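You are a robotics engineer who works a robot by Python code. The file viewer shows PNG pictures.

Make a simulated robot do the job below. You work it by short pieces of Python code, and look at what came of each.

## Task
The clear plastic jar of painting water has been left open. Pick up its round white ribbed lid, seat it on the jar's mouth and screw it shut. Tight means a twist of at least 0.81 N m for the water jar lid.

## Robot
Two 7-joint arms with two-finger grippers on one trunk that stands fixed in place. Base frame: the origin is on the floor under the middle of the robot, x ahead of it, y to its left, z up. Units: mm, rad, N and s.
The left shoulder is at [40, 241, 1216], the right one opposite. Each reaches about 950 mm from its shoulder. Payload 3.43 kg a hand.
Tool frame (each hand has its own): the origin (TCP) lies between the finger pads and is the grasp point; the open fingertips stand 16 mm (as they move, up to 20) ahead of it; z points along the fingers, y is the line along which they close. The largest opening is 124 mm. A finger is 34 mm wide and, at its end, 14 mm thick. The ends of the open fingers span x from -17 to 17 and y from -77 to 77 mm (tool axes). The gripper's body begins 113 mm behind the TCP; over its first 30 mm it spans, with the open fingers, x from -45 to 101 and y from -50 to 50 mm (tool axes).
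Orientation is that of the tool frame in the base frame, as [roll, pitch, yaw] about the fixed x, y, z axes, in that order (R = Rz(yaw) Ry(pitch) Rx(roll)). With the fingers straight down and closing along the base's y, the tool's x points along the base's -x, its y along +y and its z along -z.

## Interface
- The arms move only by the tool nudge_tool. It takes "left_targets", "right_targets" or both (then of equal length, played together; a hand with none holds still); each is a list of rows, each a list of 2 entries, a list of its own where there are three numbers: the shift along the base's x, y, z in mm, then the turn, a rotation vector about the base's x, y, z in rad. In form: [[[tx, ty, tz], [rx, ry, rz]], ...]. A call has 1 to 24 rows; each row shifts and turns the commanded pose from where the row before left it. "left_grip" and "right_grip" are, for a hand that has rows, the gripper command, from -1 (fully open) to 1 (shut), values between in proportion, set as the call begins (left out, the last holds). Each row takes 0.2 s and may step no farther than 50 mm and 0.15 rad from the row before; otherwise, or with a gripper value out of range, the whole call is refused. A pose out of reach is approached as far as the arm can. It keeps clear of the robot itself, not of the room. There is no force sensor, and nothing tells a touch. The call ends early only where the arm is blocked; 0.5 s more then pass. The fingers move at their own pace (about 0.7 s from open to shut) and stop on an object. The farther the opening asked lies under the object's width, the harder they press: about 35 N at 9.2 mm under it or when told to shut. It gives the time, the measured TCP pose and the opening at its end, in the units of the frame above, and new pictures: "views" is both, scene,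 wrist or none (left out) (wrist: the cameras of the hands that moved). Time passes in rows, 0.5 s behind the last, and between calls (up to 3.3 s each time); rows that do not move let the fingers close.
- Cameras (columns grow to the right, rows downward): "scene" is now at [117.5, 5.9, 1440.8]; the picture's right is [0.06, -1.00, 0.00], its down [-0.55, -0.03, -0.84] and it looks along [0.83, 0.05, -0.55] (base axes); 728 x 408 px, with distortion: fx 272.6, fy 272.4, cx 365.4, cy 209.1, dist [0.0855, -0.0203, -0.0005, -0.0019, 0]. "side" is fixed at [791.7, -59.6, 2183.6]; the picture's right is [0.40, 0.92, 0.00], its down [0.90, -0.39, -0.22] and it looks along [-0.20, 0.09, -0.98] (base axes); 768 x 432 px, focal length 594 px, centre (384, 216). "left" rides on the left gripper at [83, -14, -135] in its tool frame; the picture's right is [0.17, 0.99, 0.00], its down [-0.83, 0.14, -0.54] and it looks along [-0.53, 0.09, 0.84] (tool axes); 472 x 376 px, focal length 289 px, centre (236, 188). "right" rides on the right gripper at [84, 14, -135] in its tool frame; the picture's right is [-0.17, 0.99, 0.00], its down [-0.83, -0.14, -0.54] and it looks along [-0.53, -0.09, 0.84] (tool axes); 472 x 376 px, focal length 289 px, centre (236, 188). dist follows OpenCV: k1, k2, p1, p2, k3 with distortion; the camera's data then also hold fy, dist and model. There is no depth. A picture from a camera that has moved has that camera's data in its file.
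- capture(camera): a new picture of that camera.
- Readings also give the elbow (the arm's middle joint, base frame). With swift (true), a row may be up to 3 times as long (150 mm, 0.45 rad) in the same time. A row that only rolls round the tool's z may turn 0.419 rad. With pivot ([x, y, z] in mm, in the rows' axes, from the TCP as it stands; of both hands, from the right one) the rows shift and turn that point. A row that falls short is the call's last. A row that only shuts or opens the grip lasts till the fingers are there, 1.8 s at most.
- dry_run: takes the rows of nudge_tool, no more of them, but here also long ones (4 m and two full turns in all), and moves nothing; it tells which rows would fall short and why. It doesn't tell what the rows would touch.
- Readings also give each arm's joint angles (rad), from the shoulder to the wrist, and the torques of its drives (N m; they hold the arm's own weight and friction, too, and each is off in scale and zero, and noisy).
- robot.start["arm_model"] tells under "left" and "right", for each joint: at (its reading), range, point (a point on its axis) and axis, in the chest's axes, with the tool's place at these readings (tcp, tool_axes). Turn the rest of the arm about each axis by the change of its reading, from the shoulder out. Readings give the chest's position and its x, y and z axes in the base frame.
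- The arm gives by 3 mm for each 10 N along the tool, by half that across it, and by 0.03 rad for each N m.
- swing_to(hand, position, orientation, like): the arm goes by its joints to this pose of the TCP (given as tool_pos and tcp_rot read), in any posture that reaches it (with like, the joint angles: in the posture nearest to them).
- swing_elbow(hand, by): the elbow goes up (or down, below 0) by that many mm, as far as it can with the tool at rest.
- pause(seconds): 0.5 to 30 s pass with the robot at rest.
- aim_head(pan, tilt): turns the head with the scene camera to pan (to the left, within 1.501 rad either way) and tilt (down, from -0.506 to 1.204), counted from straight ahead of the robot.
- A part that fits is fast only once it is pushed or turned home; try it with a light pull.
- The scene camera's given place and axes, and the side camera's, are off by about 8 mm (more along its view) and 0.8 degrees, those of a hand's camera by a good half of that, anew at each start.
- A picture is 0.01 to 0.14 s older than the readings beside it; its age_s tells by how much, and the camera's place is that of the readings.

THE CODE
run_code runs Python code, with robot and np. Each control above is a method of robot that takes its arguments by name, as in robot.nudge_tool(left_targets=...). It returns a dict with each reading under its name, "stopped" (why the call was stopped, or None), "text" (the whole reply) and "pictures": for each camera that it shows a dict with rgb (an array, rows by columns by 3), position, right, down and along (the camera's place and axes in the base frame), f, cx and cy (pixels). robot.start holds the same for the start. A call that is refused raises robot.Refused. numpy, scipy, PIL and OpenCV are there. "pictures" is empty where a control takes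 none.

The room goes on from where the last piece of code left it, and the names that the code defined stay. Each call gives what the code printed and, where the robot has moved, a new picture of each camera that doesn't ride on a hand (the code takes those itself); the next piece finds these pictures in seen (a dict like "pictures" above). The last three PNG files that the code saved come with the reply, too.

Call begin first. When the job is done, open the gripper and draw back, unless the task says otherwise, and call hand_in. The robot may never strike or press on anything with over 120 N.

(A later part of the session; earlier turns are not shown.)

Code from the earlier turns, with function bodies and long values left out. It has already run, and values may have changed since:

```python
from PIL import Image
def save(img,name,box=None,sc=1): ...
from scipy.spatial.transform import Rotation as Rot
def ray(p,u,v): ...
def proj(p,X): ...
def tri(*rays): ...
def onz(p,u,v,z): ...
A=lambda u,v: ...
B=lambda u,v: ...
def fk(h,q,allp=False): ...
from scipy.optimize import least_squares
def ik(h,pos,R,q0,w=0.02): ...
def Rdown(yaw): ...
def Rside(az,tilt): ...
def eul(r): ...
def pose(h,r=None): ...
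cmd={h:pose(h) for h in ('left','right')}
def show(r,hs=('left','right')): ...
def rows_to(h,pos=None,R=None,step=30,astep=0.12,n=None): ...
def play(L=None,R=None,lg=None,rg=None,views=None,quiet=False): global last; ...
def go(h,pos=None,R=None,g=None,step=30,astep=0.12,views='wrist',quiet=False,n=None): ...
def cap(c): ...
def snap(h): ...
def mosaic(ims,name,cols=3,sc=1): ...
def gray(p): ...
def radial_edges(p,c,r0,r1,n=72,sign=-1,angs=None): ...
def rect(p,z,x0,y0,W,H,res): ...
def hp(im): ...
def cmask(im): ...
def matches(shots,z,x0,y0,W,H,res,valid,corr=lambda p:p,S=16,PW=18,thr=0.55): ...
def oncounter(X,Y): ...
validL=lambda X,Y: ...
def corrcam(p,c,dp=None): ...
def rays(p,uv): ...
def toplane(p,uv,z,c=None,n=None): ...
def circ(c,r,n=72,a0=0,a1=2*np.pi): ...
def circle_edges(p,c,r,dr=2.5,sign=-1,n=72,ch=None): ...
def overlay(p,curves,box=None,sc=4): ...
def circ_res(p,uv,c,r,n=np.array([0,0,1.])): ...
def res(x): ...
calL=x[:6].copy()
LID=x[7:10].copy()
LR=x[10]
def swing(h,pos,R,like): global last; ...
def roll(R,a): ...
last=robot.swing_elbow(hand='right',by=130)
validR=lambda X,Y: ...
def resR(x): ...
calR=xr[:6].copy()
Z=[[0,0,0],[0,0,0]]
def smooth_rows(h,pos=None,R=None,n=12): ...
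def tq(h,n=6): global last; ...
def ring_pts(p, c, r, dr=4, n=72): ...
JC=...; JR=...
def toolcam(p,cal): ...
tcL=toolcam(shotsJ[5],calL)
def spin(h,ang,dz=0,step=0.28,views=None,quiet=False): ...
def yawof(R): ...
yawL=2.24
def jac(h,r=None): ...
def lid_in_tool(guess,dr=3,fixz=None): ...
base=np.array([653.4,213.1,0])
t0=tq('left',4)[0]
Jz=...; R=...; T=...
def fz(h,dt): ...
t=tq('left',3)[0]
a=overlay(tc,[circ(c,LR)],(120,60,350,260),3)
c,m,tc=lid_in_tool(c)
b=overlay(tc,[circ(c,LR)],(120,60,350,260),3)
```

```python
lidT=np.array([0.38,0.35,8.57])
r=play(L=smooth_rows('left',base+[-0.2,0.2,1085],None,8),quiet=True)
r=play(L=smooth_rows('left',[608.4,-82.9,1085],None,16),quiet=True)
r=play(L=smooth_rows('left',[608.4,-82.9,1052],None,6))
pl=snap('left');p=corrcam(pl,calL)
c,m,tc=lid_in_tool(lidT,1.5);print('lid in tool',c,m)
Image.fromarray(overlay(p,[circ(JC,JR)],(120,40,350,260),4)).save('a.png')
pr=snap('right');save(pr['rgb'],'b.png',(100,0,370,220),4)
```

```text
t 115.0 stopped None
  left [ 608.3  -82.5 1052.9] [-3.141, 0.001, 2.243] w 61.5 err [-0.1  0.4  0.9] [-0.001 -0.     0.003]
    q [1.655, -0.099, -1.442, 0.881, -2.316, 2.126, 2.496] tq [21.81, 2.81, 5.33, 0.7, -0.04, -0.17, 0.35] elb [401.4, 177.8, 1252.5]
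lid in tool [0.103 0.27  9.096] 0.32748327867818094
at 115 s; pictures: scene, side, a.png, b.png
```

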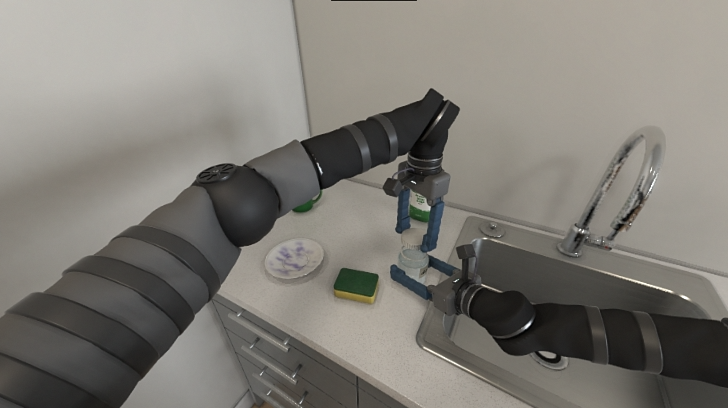

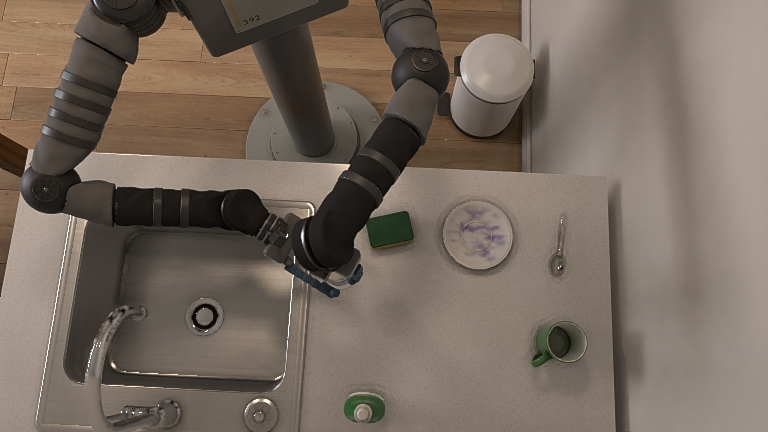

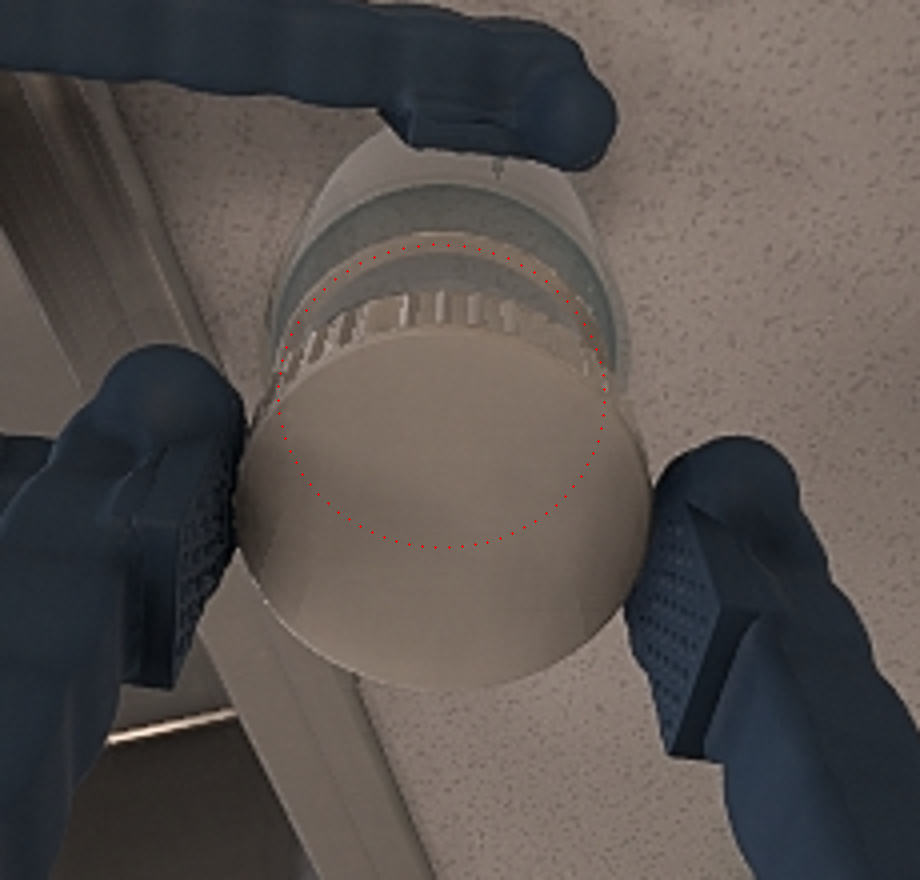

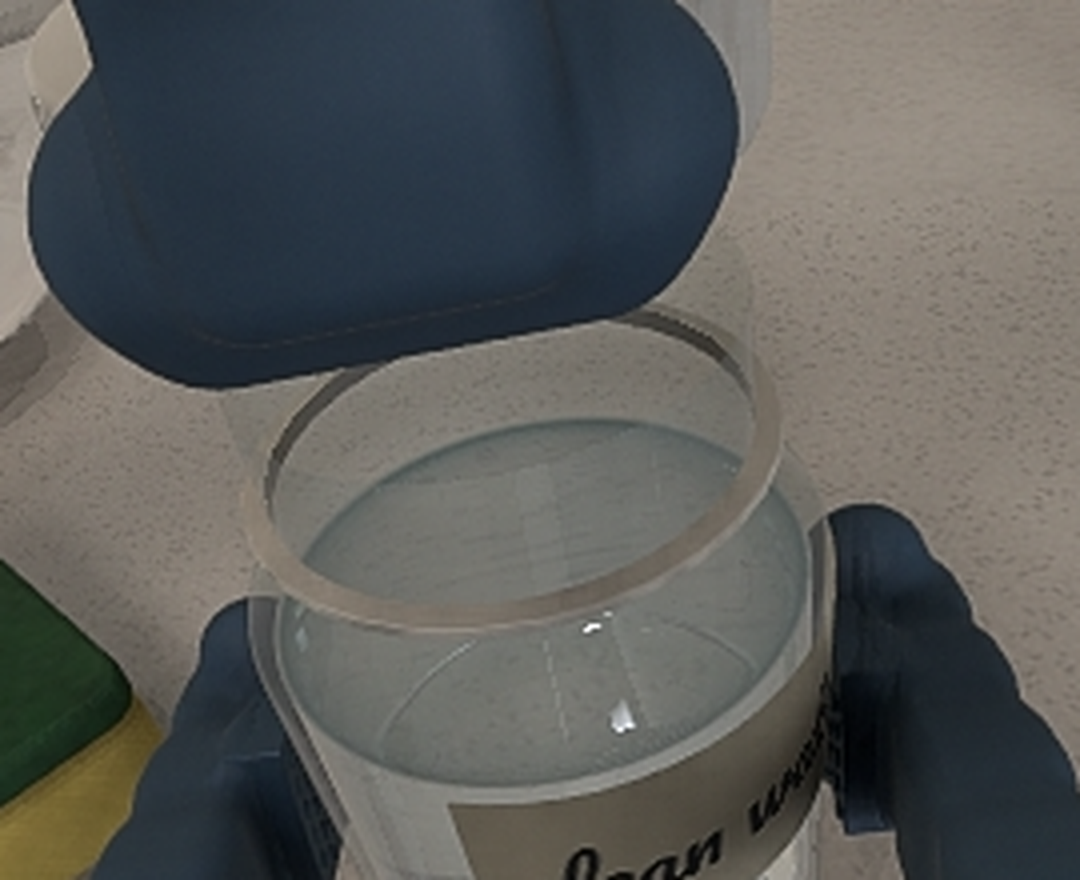

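```python
views=[(cmd['left'],pl,pr)]
r=play(L=smooth_rows('left',[608.4,-82.9,1043],None,4),quiet=True)
views.append((cmd['left'],snap('left'),snap('right')))
spin('left',0.65-yawL)
views.append((cmd['left'],snap('left'),snap('right')))
cm,pl,pr=views[-1]
save(pl['rgb'],'a.png',(120,40,350,260),4);save(pr['rgb'],'b.png',(100,0,370,220),4)
```

```text
t 118.0 stopped None
  left [ 608.1  -83.7 1045.1] [-3.14, 0.0, 0.653] w 61.5 err [-0.3 -0.8  2.1] [0.001 0.001 0.003]
    q [1.712, -0.096, -1.597, 0.881, -2.096, 1.998, 0.972] tq [22.57, 3.61, 5.03, -0.81, 0.01, -0.24, 0.29] elb [399.1, 175.4, 1263.1]
at 118 s; pictures: scene, side, a.png, b.png
```

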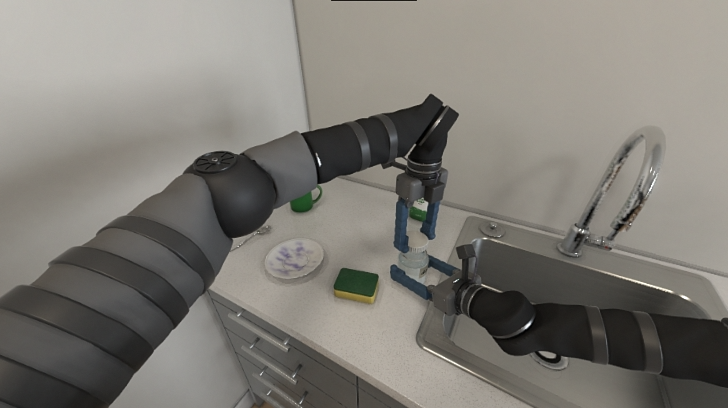

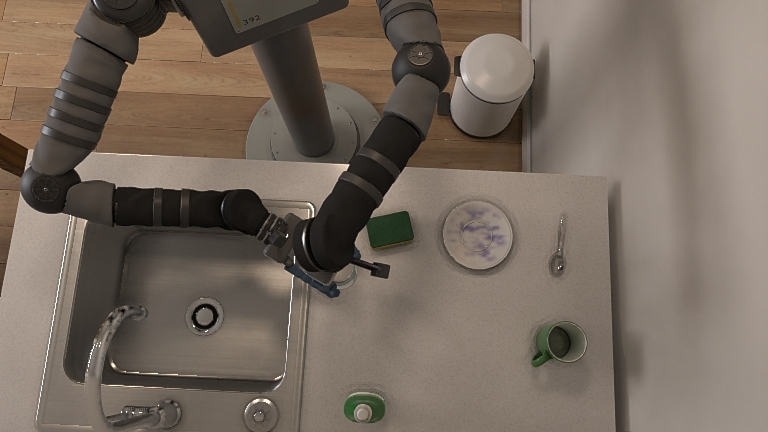

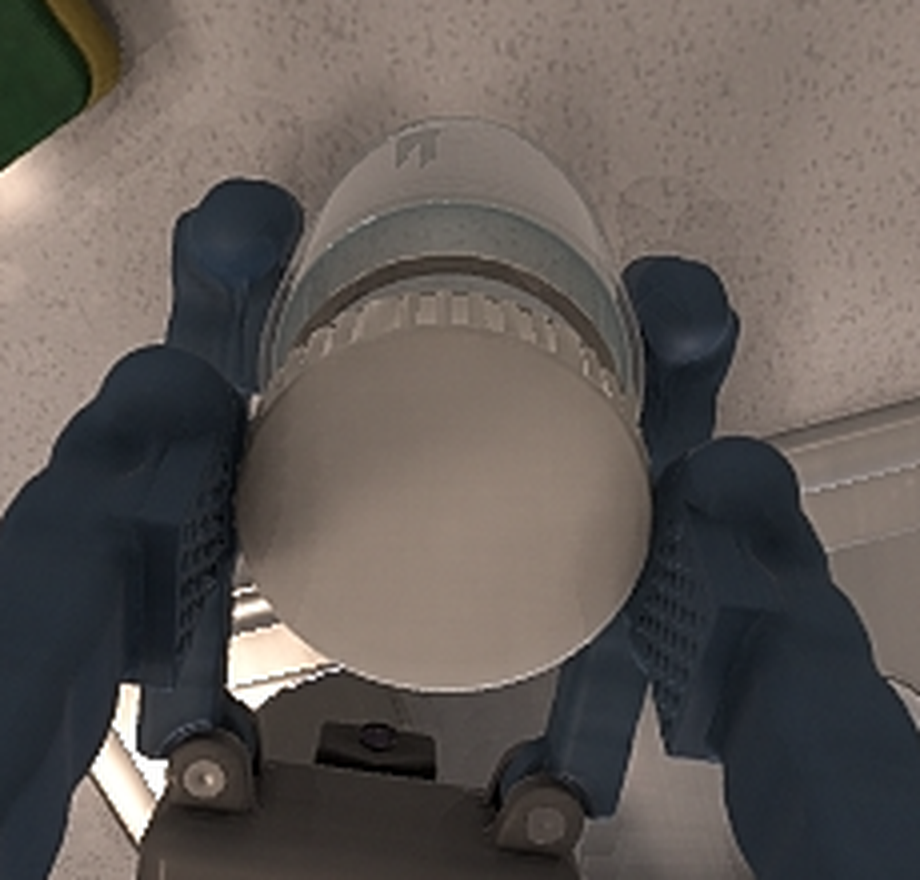

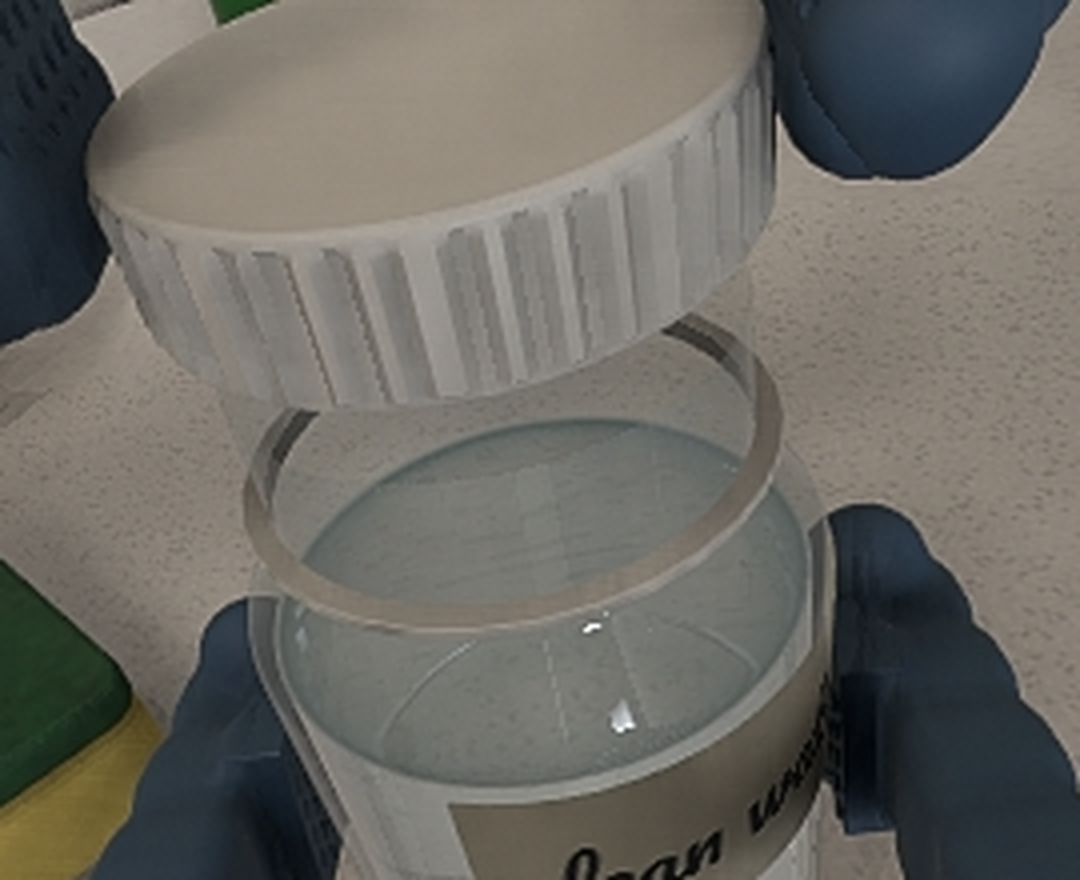

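```python
p=corrcam(pr,calR)
px=lambda L,x0=100,y0=0,sc=4:(np.array(L,float)+.5)/sc-.5+[x0,y0]
inner=px([(274,505),(300,558),(360,591),(450,604),(550,594),(650,553),(720,495),(753,430)])
outer=px([(243,510),(256,553),(300,596),(380,621),(450,627),(550,615),(650,576),(730,519),(775,455),(780,420),(765,370),(262,452)])
ltop=px([(88,170),(100,128),(140,82),(200,42),(255,14),(125,212),(200,236),(300,240),(400,230),(500,205),(600,165),(700,107),(760,45)])
lbot=px([(160,345),(220,390),(300,409),(380,409),(460,397),(540,375),(620,342),(700,296),(760,238)])
def fitc(p,uv,c0,r=None,z=None):
    if r is not None:
        so=least_squares(lambda x:circ_res(p,uv,x,r),c0);return np.r_[so.x,r],np.std(so.fun)
    so=least_squares(lambda x:circ_res(p,uv,np.r_[x[:2],z],x[2]),np.r_[c0[:2],29]);return np.r_[so.x[:2],z,so.x[2]],np.std(so.fun)
for z in (996,998,1000):
    print('ring z',z,fitc(p,inner,JC,z=z),fitc(p,outer,JC,z=z))
print('lid top',fitc(p,ltop,JC+[0,0,37],r=LR),fitc(p,ltop,JC+[0,0,37],r=LR+.5));print('lid bot',fitc(p,lbot,JC+[0,0,24],r=30.4))
for z in (1034,1036,1038): print(fitc(p,ltop,JC,z=z),fitc(p,lbot,JC,z=z-13))
print(p['position'])
# left views: the ring / water edge in tool frame
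ims=[]
for cm,a,b in views:
    q=corrcam(a,calL)
    e=circle_edges(q,np.r_[JC[:2],977],32,3,sign=1,n=120)
    ims.append(overlay(q,[circ(JC-[0,0,1],27.2,90),circ(JC-[0,0,1],30.2,90),circ(np.r_[JC[:2],977],32.3,90)],(170,70,300,170),4))
    print(a['tool'][0],cm[0])
mosaic(ims,'a.png',3)
```

```text
ring z 996 (array([610.633, -83.522, 996.   ,  26.548]), np.float64(0.2806741383273133)) (array([610.395, -83.436, 996.   ,  29.483]), np.float64(0.586025037735109))
ring z 998 (array([608.447, -85.568, 998.   ,  25.821]), np.float64(0.28067413869516894)) (array([608.215, -85.485, 998.   ,  28.675]), np.float64(0.5860250398993322))
ring z 1000 (array([ 606.261,  -87.615, 1000.   ,   25.093]), np.float64(0.2806741385112835)) (array([ 606.035,  -87.534, 1000.   ,   27.867]), np.float64(0.5860250358096626))
lid top (array([ 613.084,  -80.271, 1032.101,   29.917]), np.float64(0.4197937838079464)) (array([ 614.458,  -78.969, 1031.486,   30.417]), np.float64(0.41979378403369383))
lid bot (array([ 612.32 ,  -80.861, 1018.782,   30.4  ]), np.float64(0.5495078697380661))
(array([ 608.849,  -84.285, 1034.   ,   28.376]), np.float64(0.4197937855013929)) (array([ 608.72 ,  -84.279, 1021.   ,   29.056]), np.float64(0.5495078701951485))
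(array([ 604.387,  -88.514, 1036.   ,   26.751]), np.float64(0.419793785215902)) (array([ 605.474,  -87.362, 1023.   ,   27.844]), np.float64(0.549507870470665))
(array([ 599.926,  -92.743, 1038.   ,   25.127]), np.float64(0.41979378558474584)) (array([ 602.227,  -90.444, 1025.   ,   26.632]), np.float64(0.5495078701477357))
[ 530.901 -158.169 1068.942]
[ 608.3  -82.5 1052.9] [ 608.4  -82.9 1052. ]
[ 607.9  -83.7 1044.9] [ 608.4  -82.9 1043. ]
[ 608.1  -83.7 1045.1] [ 608.4  -82.9 1043. ]
at 118 s; pictures: a.png
```

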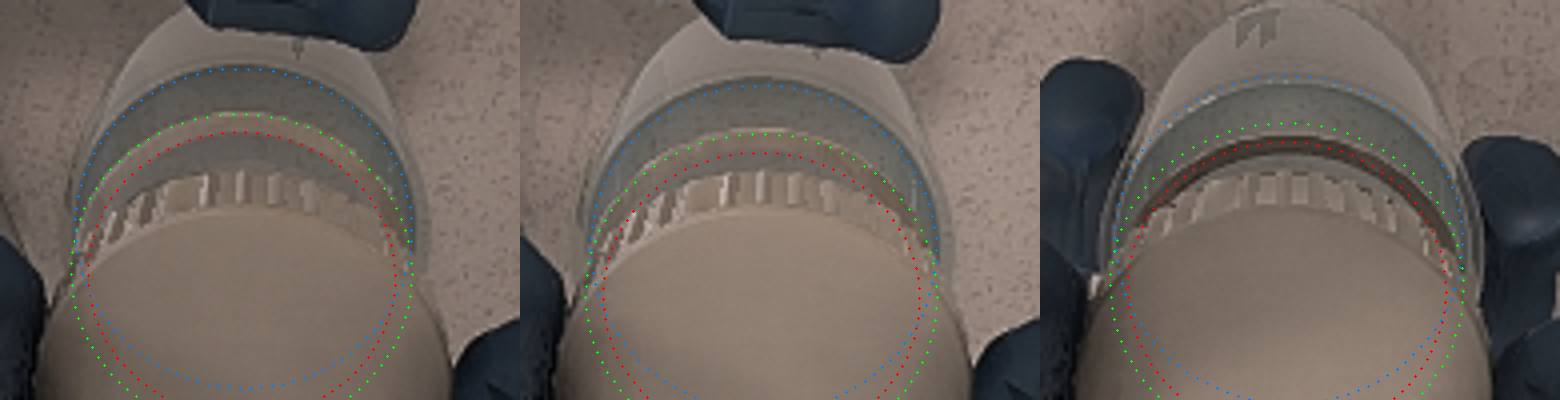

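```python
AX=np.array([608.0,-83.7,0])
r=play(L=smooth_rows('left',AX+[0,0,1036],None,4))
t0=tq('left',6)[0];print(t0)
ims=[snap('right')['rgb'][0:200,110:340]]
for z in (1034,1032,1030,1028,1026.5,1025,1023.5):
    r=play(L=smooth_rows('left',AX+[0,0,z],None,2),quiet=True);t=tq('left',2)[0]
    F=fz('left',t-t0);print(z,last['left_tool_pos'],t-t0,'Fz up',round(F,1))
    ims.append(snap('right')['rgb'][0:200,110:340])
    if F>2.5: break
mosaic([ims[0],ims[-1]],'a.png',2,sc=3)
save(snap('left')['rgb'],'b.png',(120,40,350,260),4)
```

```text
t 119.4 stopped None
  left [ 607.5  -85.2 1035.8] [-3.14, -0.001, 0.647] w 61.5 err [-0.5 -1.5 -0.2] [ 0.002  0.    -0.003]
    q [1.698, -0.094, -1.599, 0.888, -2.1, 1.984, 0.977] tq [21.96, 2.62, 5.3, -0.92, 0.05, -0.08, 0.33] elb [399.9, 176.4, 1260.1]
[22.327  2.953  5.465 -0.9   -0.037 -0.155  0.342]
1034 [605.6, -83.7, 1035.7] [-0.067 -0.108  0.055 -0.045  0.027  0.025  0.003] Fz up 0.0
1032 [607.4, -84.0, 1033.6] [ 0.178 -0.088  0.08  -0.045 -0.018  0.015 -0.017] Fz up -0.3
1030 [608.1, -83.3, 1030.5] [-0.077 -0.088 -0.055 -0.165  0.002  0.025  0.028] Fz up 0.1
1028 [608.3, -83.1, 1027.4] [ 1.038  0.612  0.04  -0.82  -0.408 -0.135 -0.012] Fz up -1.6
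1026.5 [608.5, -83.2, 1027.4] [ 0.103  0.632 -0.69  -0.675 -0.713 -0.625 -0.012] Fz up 0.7
1025 [608.5, -83.0, 1027.4] [-1.317  1.762 -1.69  -0.86  -0.848 -0.475 -0.017] Fz up 3.2
at 132 s; pictures: scene, side, a.png, b.png
```

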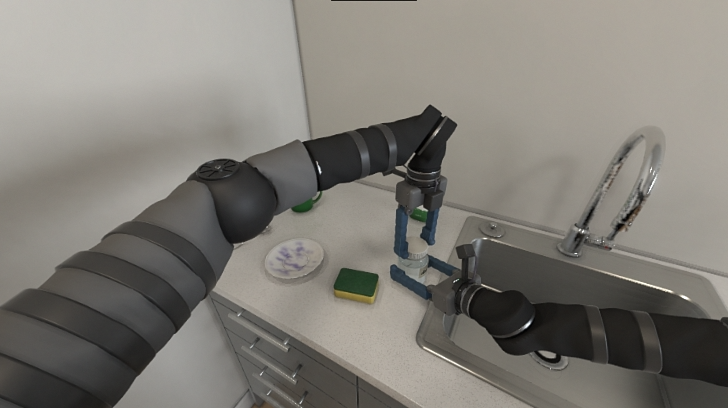

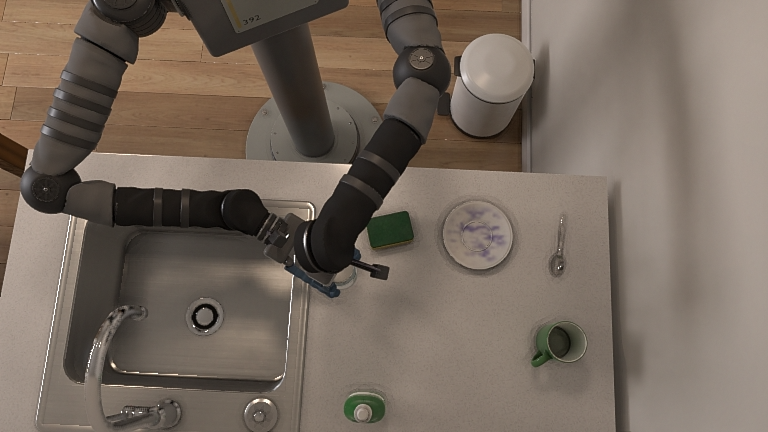

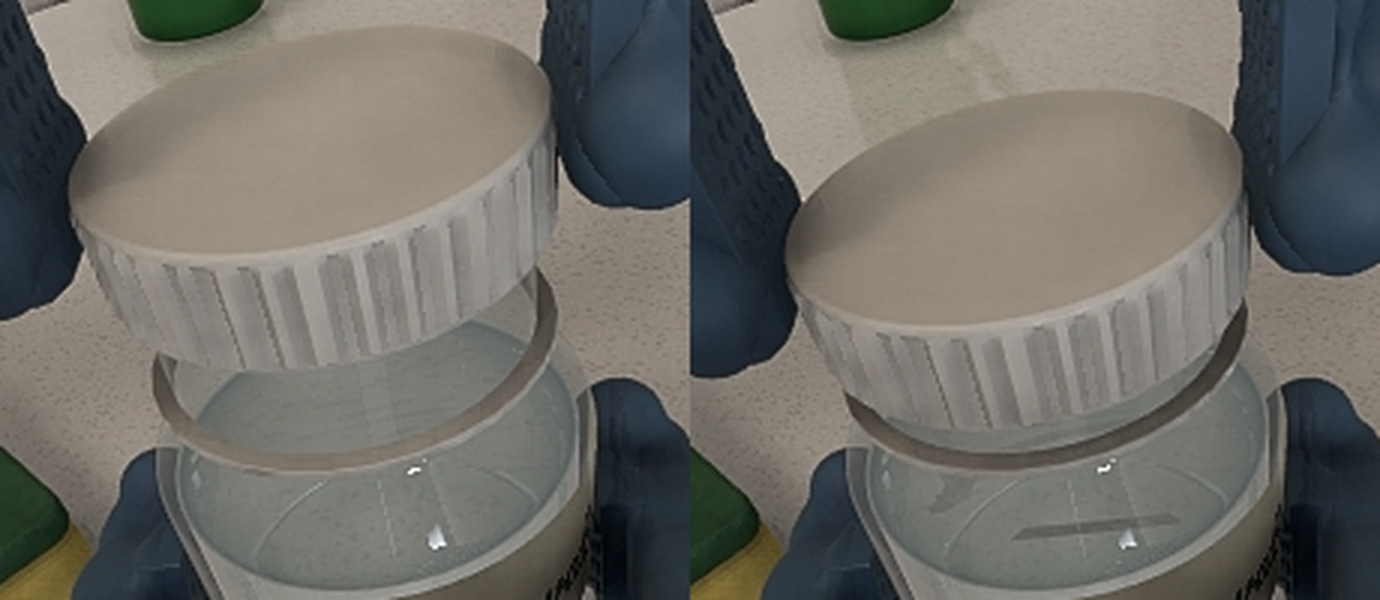

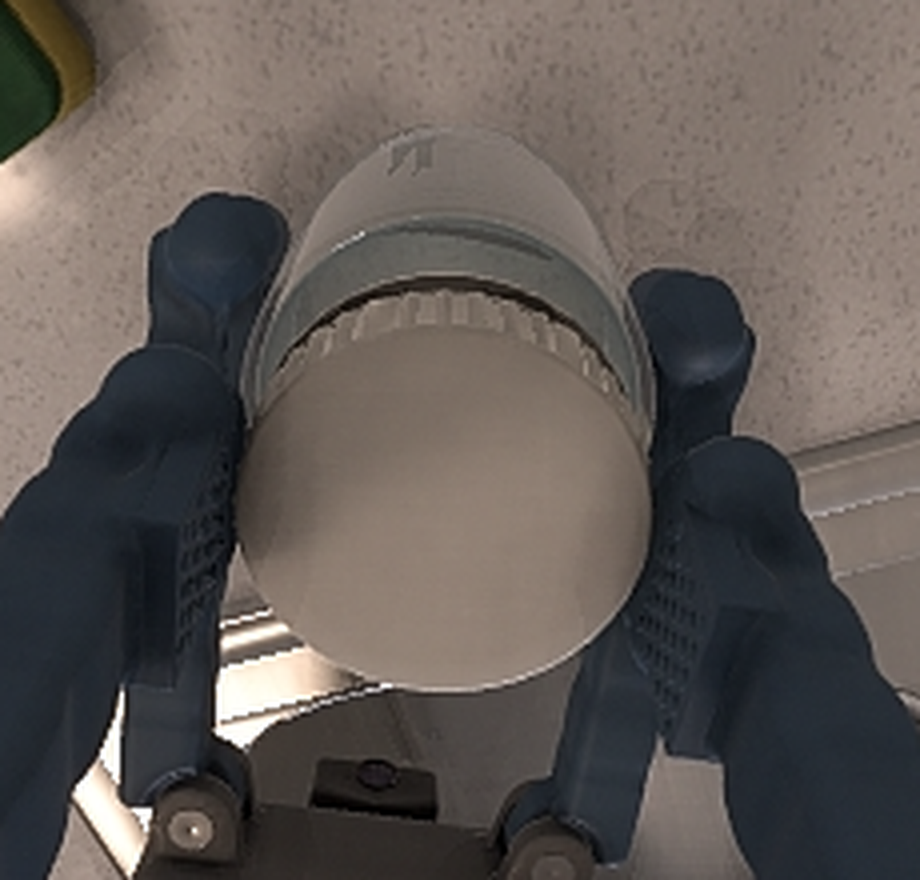

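```python
def wrench(h,dt,mz=True):
    Jm=jac(h);sg=np.array([.35,.35,.25,.15,.04,.04,.03])
    A=-Jm[[0,1,2,5]].T/sg[:,None]
    return np.linalg.lstsq(A,dt/sg,rcond=None)[0].round(2)   # force on the tool: Fx,Fy,Fz,Mz
t=tq('left',5)[0];print(t-t0,wrench('left',t-t0))
print(jac('left'))
pr=snap('right');p=corrcam(pr,calR)
g=np.array([612.4,-81.6,1014.5])
e=circle_edges(p,g,LR,2.5,sign=1,n=90)
Image.fromarray(overlay(p,[circ(g,LR,90),circ(g-[0,0,13.3],30.4,90),circ([612.4,-81.6,994.2],30.2,90)],(120,10,320,180),6)).save('a.png')
c,m,tc=lid_in_tool(lidT,1.5);print('lid in tool',c,m)
print(last['right_joint torques'],last['right_tool_pos'])
```

```text
[-1.175  1.627 -1.513 -1.034 -0.853 -0.473 -0.002] [-3.   -1.76  3.16  0.  ]
[[ 0.188  0.324 -0.054 -0.265 -0.204 -0.2    0.   ]
 [ 0.     0.543 -0.25  -0.18  -0.135  0.071  0.   ]
 [ 0.568  0.037  0.27  -0.036  0.001  0.001 -0.   ]
 [ 0.    -0.113 -0.989  0.116 -0.549  0.293  0.004]
 [-1.     0.     0.093  0.028  0.835  0.816  0.001]
 [ 0.     0.994 -0.113 -0.993 -0.04   0.498  1.   ]]
lid in tool [0.057 0.556 8.718] 0.17183196698534606
[15.97, 2.59, 6.43, 2.32, -0.25, -0.07, 0.06] [609.6, -82.2, 948.2]
at 135 s; pictures: scene, side, a.png
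```

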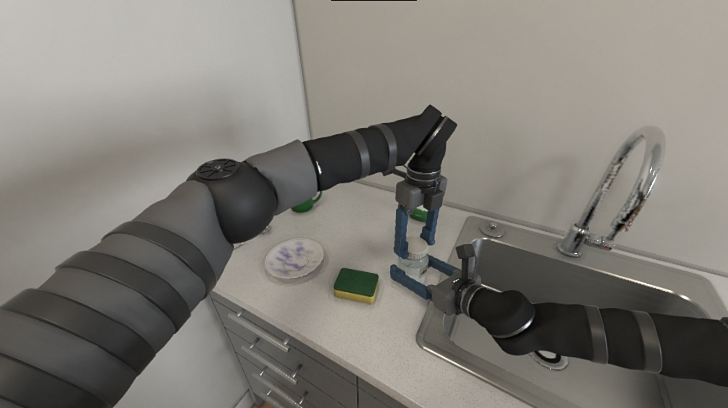

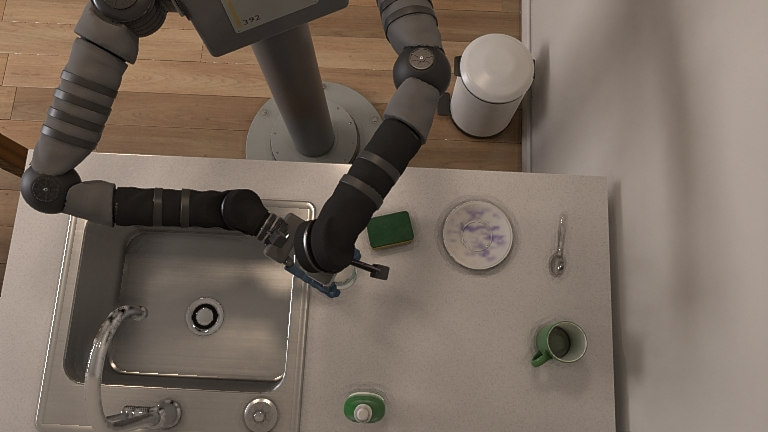

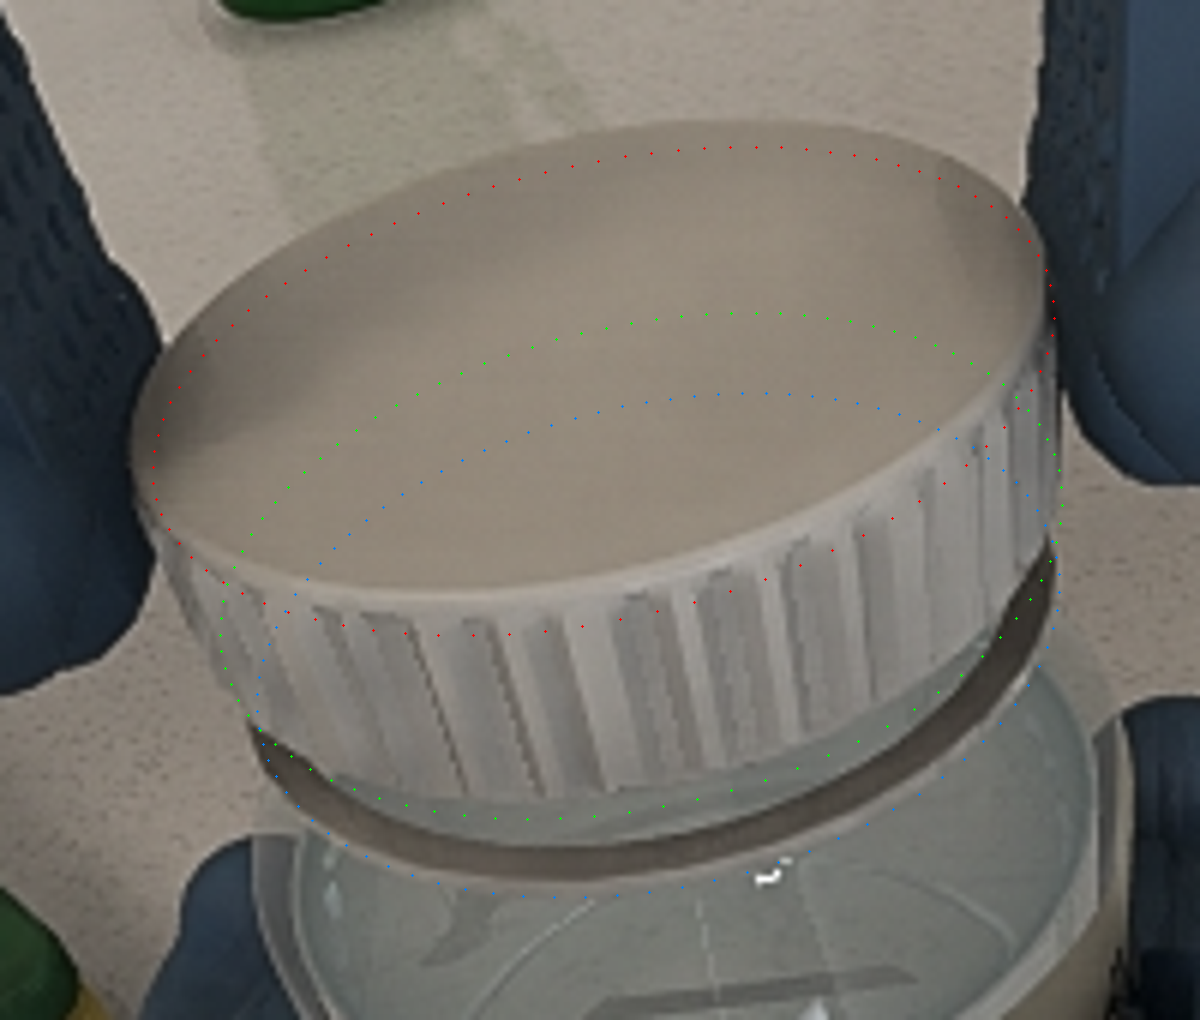

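```python
AX=AX+[-0.6,-0.35,0]
r=play(L=smooth_rows('left',AX+[0,0,1024],None,2),quiet=True)
# free-air torque model vs yaw is not known exactly; track q7 torque and vertical load
def status(n=2):
    t=tq('left',n)[0];T,R=pose('left');e=Rot.from_matrix(R@cmd['left'][1].T).as_rotvec()
    tr=last['right_joint torques']
    print('yaw %.2f cmdz %.1f'%(yawof(cmd['left'][1]),cmd['left'][0][2]),T,'rot err',e.round(3),'dt',(t-t0).round(2),'W',wrench('left',t-t0),'q7',last['left_joint angles'][6],'w',last['left_grip_width'],'R',tr[4:],last['right_tcp_rot'])
    return t-t0
status()
turned=0;ims=[snap('right')['rgb'][0:260,90:370]]
for k in range(4):
    spin('left',-0.4,dz=-0.25,step=0.14,quiet=True);turned+=0.4
    d=status();ims.append(snap('right')['rgb'][0:260,90:370])
    if abs(d[6])>0.4: break
mosaic(ims,'a.png',3,sc=1.7)
```

```text
yaw 0.65 cmdz 1024.0 [ 608.3  -83.2 1027.3] rot err [ 0.001 -0.    -0.002] dt [-2.65  0.44 -1.5  -0.33 -0.38 -0.26 -0.01] W [-1.49 -0.52  5.05  0.01] q7 0.991 w 61.5 R [-0.28, 0.01, 0.07] [-3.14, -1.274, 0.644]
yaw 0.25 cmdz 1023.7 [ 608.1  -83.  1027.1] rot err [-0.002 -0.003  0.005] dt [-2.4   0.19 -1.   -0.05 -0.14 -0.29 -0.07] W [-1.09  0.46  4.3   0.06] q7 0.618 w 61.5 R [-0.23, -0.01, 0.08] [-3.14, -1.274, 0.643]
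yaw -0.15 cmdz 1023.5 [ 607.9  -83.1 1027.2] rot err [-0.002 -0.002  0.005] dt [-2.22  0.75 -1.41 -1.04 -0.56 -0.78 -0.04] W [-3.56  0.82  4.75  0.02] q7 0.227 w 61.5 R [-0.38, 0.09, 0.06] [-3.138, -1.275, 0.642]
yaw -0.55 cmdz 1023.2 [ 607.9  -83.  1026.9] rot err [-0.003 -0.003  0.007] dt [-2.95 -0.63 -0.99 -0.18  0.   -0.5  -0.05] W [-1.62  2.09  5.28  0.03] q7 -0.168 w 61.5 R [-0.11, 0.27, 0.0] [-3.138, -1.273, 0.641]
yaw -0.95 cmdz 1023.0 [ 608.1  -83.  1026.7] rot err [-0.003 -0.003  0.005] dt [-2.25 -0.47 -0.84 -0.81 -0.18 -0.71 -0.07] W [-2.66  2.13  4.14  0.04] q7 -0.562 w 61.5 R [-0.34, 0.12, 0.06] [-3.138, -1.272, 0.641]
at 145 s; pictures: scene, side, a.png
```

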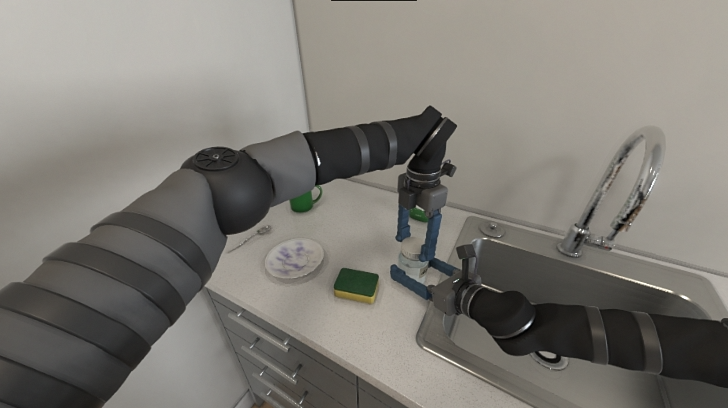

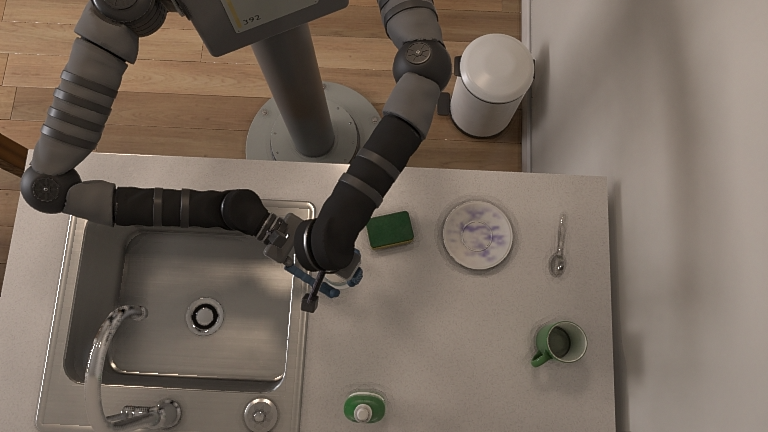

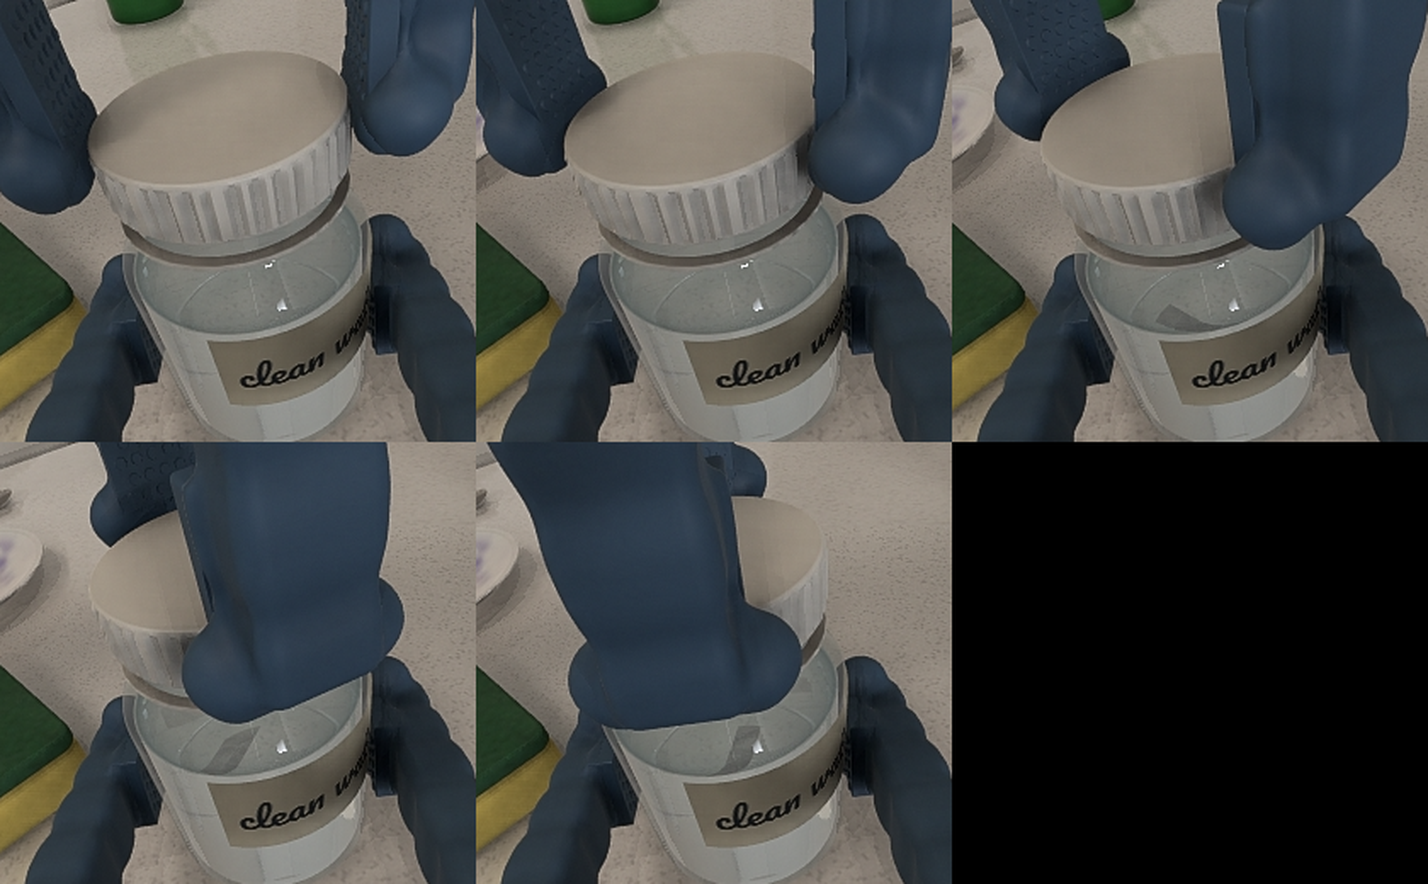

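```python
first=ims[0]
AX=AX+[-0.3,0.15,0];r=play(L=smooth_rows('left',AX+[0,0,cmd['left'][0][2]],None,1),quiet=True)
for k in range(4):
    spin('left',-0.39,dz=-0.22,step=0.14,quiet=True);turned+=0.39
    d=status()
    if abs(d[6])>0.4: break
mosaic([first,snap('right')['rgb'][0:260,90:370]],'a.png',2,sc=2.6)
```

```text
yaw -1.34 cmdz 1022.8 [ 607.6  -83.5 1026.6] rot err [-0.006 -0.004  0.004] dt [-2.77 -0.03 -1.38 -0.89 -0.07 -0.19 -0.07] W [-0.92  0.12  4.11  0.02] q7 -0.944 w 61.5 R [-0.37, 0.06, 0.19] [3.141, -1.276, 0.646]
yaw -1.73 cmdz 1022.6 [ 607.9  -83.5 1026.4] rot err [-0.001 -0.     0.002] dt [-2.33 -0.2  -1.23 -1.07 -0.07 -0.19 -0.08] W [-0.9   0.1   3.18  0.03] q7 -1.335 w 61.5 R [-0.25, 0.14, 0.06] [3.141, -1.274, 0.645]
yaw -2.12 cmdz 1022.3 [ 607.9  -83.5 1026.2] rot err [-0.004  0.002  0.002] dt [-2.84  0.09 -1.3  -0.64  0.29  0.24 -0.06] W [ 1.06 -0.43  3.14  0.  ] q7 -1.721 w 61.5 R [-0.07, 0.16, 0.1] [3.138, -1.275, 0.649]
yaw -2.51 cmdz 1022.1 [ 607.8  -83.6 1026.1] rot err [-0.001 -0.005  0.002] dt [-4.35 -0.54 -2.19 -0.53  0.4   0.55 -0.09] W [ 2.18 -1.36  5.07  0.02] q7 -2.105 w 61.5 R [-0.29, -0.15, 0.07] [3.135, -1.273, 0.651]
at 154 s; pictures: scene, side, a.png
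```

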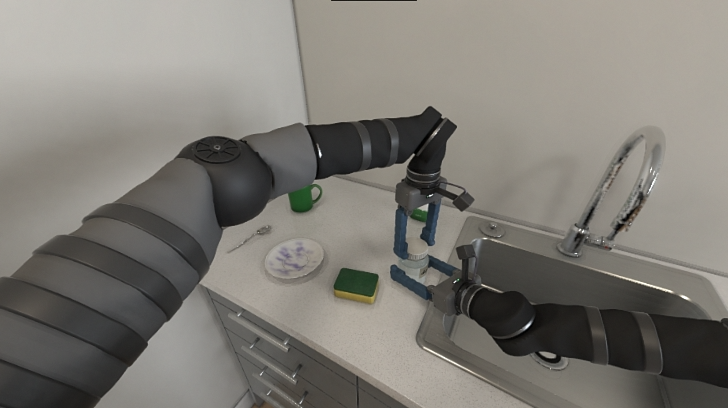

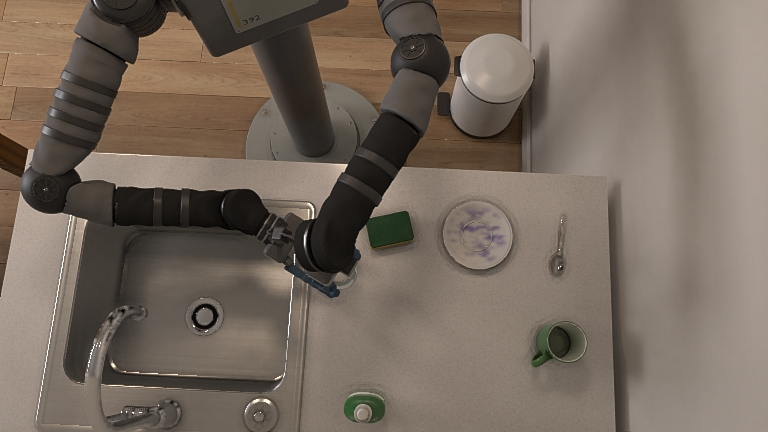

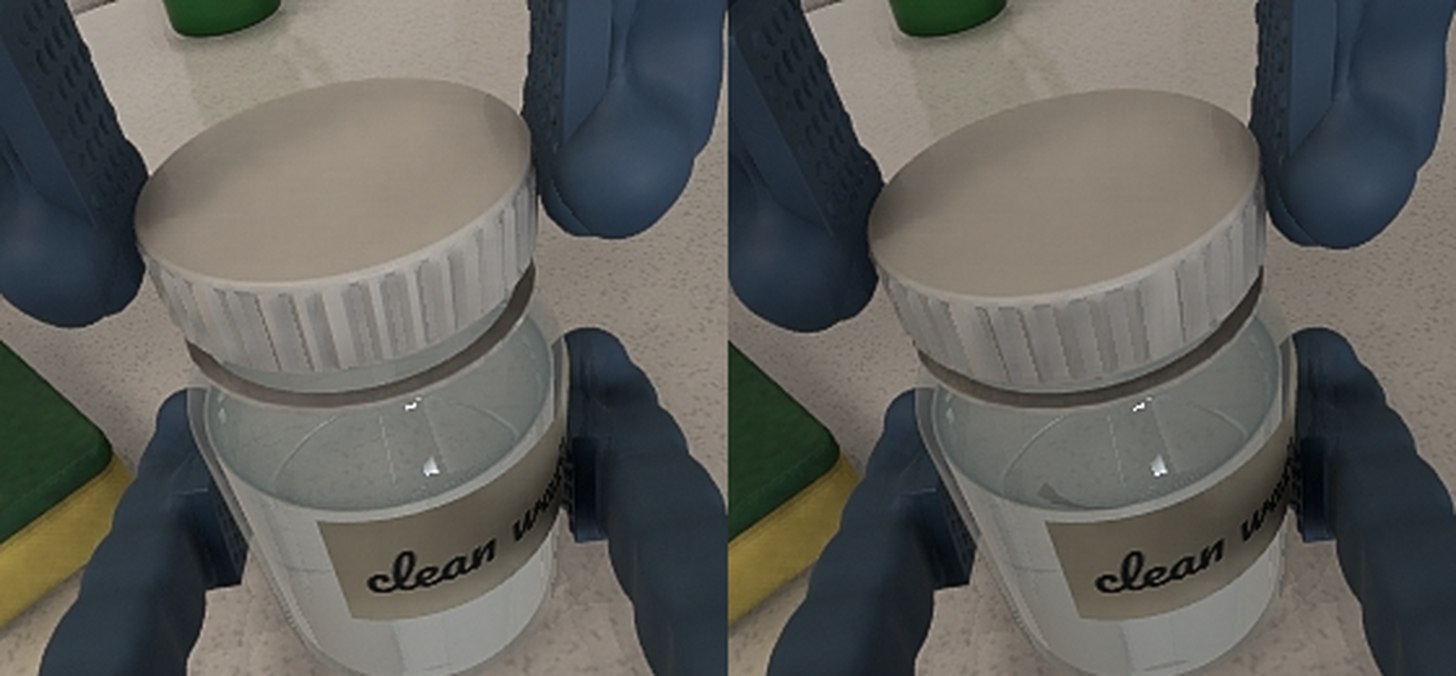

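```python
r=play(L=smooth_rows('left',AX+[0,0,1027],None,3),quiet=True);status()
r=play(L=smooth_rows('left',AX+[0,0,1028.5],None,2),quiet=True);status()
r=play(L=smooth_rows('left',AX+[0,0,1025.5],None,3),quiet=True);status()
r=play(L=[Z],lg=-0.25);r=play(L=[Z],quiet=True)
a=snap('right')['rgb'][0:260,90:370]
spin('left',2.35-yawof(cmd['left'][1]))
r=play(L=smooth_rows('left',AX+[0,0,1018.5],None,3))
t0=tq('left',6)[0];print(t0)
c,m,tc=lid_in_tool(np.array([0,0,1.5]),3);print('lid in tool',c,m)
Image.fromarray(overlay(tc,[circ(c,LR)],(120,60,350,260),3)).save('b.png')
mosaic([a,snap('right')['rgb'][0:260,90:370]],'a.png',2,sc=2.6)
```

```text
yaw -2.51 cmdz 1027.0 [ 607.4  -83.5 1026.2] rot err [-0.001 -0.005 -0.   ] dt [ 0.84  0.51  0.78 -1.34  0.52  0.57 -0.03] W [ 2.46 -0.9  -4.54 -0.04] q7 -2.103 w 61.5 R [-0.21, -0.14, 0.11] [3.133, -1.273, 0.654]
yaw -2.51 cmdz 1028.5 [ 607.9  -82.7 1024.5] rot err [ 0.    -0.003 -0.   ] dt [ 4.15  1.04  1.87 -2.48  0.33  0.34 -0.07] W [  1.37  -0.86 -10.04  -0.  ] q7 -2.105 w 61.5 R [-0.02, 0.02, 0.11] [3.133, -1.274, 0.655]
yaw -2.51 cmdz 1025.5 [ 607.5  -82.7 1024. ] rot err [-0.001 -0.005 -0.   ] dt [ 0.99  0.14  0.84 -1.48  0.54  0.56 -0.08] W [ 2.49 -0.85 -4.94  0.01] q7 -2.101 w 61.5 R [-0.18, -0.16, 0.09] [3.133, -1.274, 0.657]
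t 159.5 stopped None
  left [ 606.9  -84.  1025.9] [-3.138, 0.003, -2.508] w 77.6 err [-0.2 -0.1  0.4] [-0.001 -0.004  0.002]
    q [1.787, -0.096, -1.813, 0.918, -1.806, 1.805, -2.096] tq [21.87, 3.53, 5.08, -3.0, 0.02, -0.08, 0.29] elb [394.8, 171.5, 1283.6]
t 164.0 stopped None
  left [ 607.5  -83.4 1026.3] [-3.14, 0.002, 2.352] w 77.6 err [0.4 0.5 0.8] [-0.003 -0.     0.002]
    q [1.6, -0.089, -1.431, 0.909, -2.344, 2.094, 2.634] tq [22.13, 1.42, 5.87, 0.52, -0.04, -0.02, 0.4] elb [403.4, 177.6, 1228.5]
t 165.0 stopped None
  left [ 606.7  -83.4 1018.8] [-3.14, 0.002, 2.352] w 77.6 err [-0.4  0.5  0.3] [-0.003 -0.     0.002]
    q [1.588, -0.089, -1.433, 0.908, -2.347, 2.082, 2.637] tq [22.15, 1.58, 5.36, 0.87, -0.05, -0.21, 0.39] elb [401.6, 179.7, 1226.0]
[22.428  1.94   5.587  0.772  0.003 -0.082  0.342]
lid in tool [-0.886 -0.611  2.439] 0.4012789898450359
at 168 s; pictures: scene, side, b.png, a.png
```

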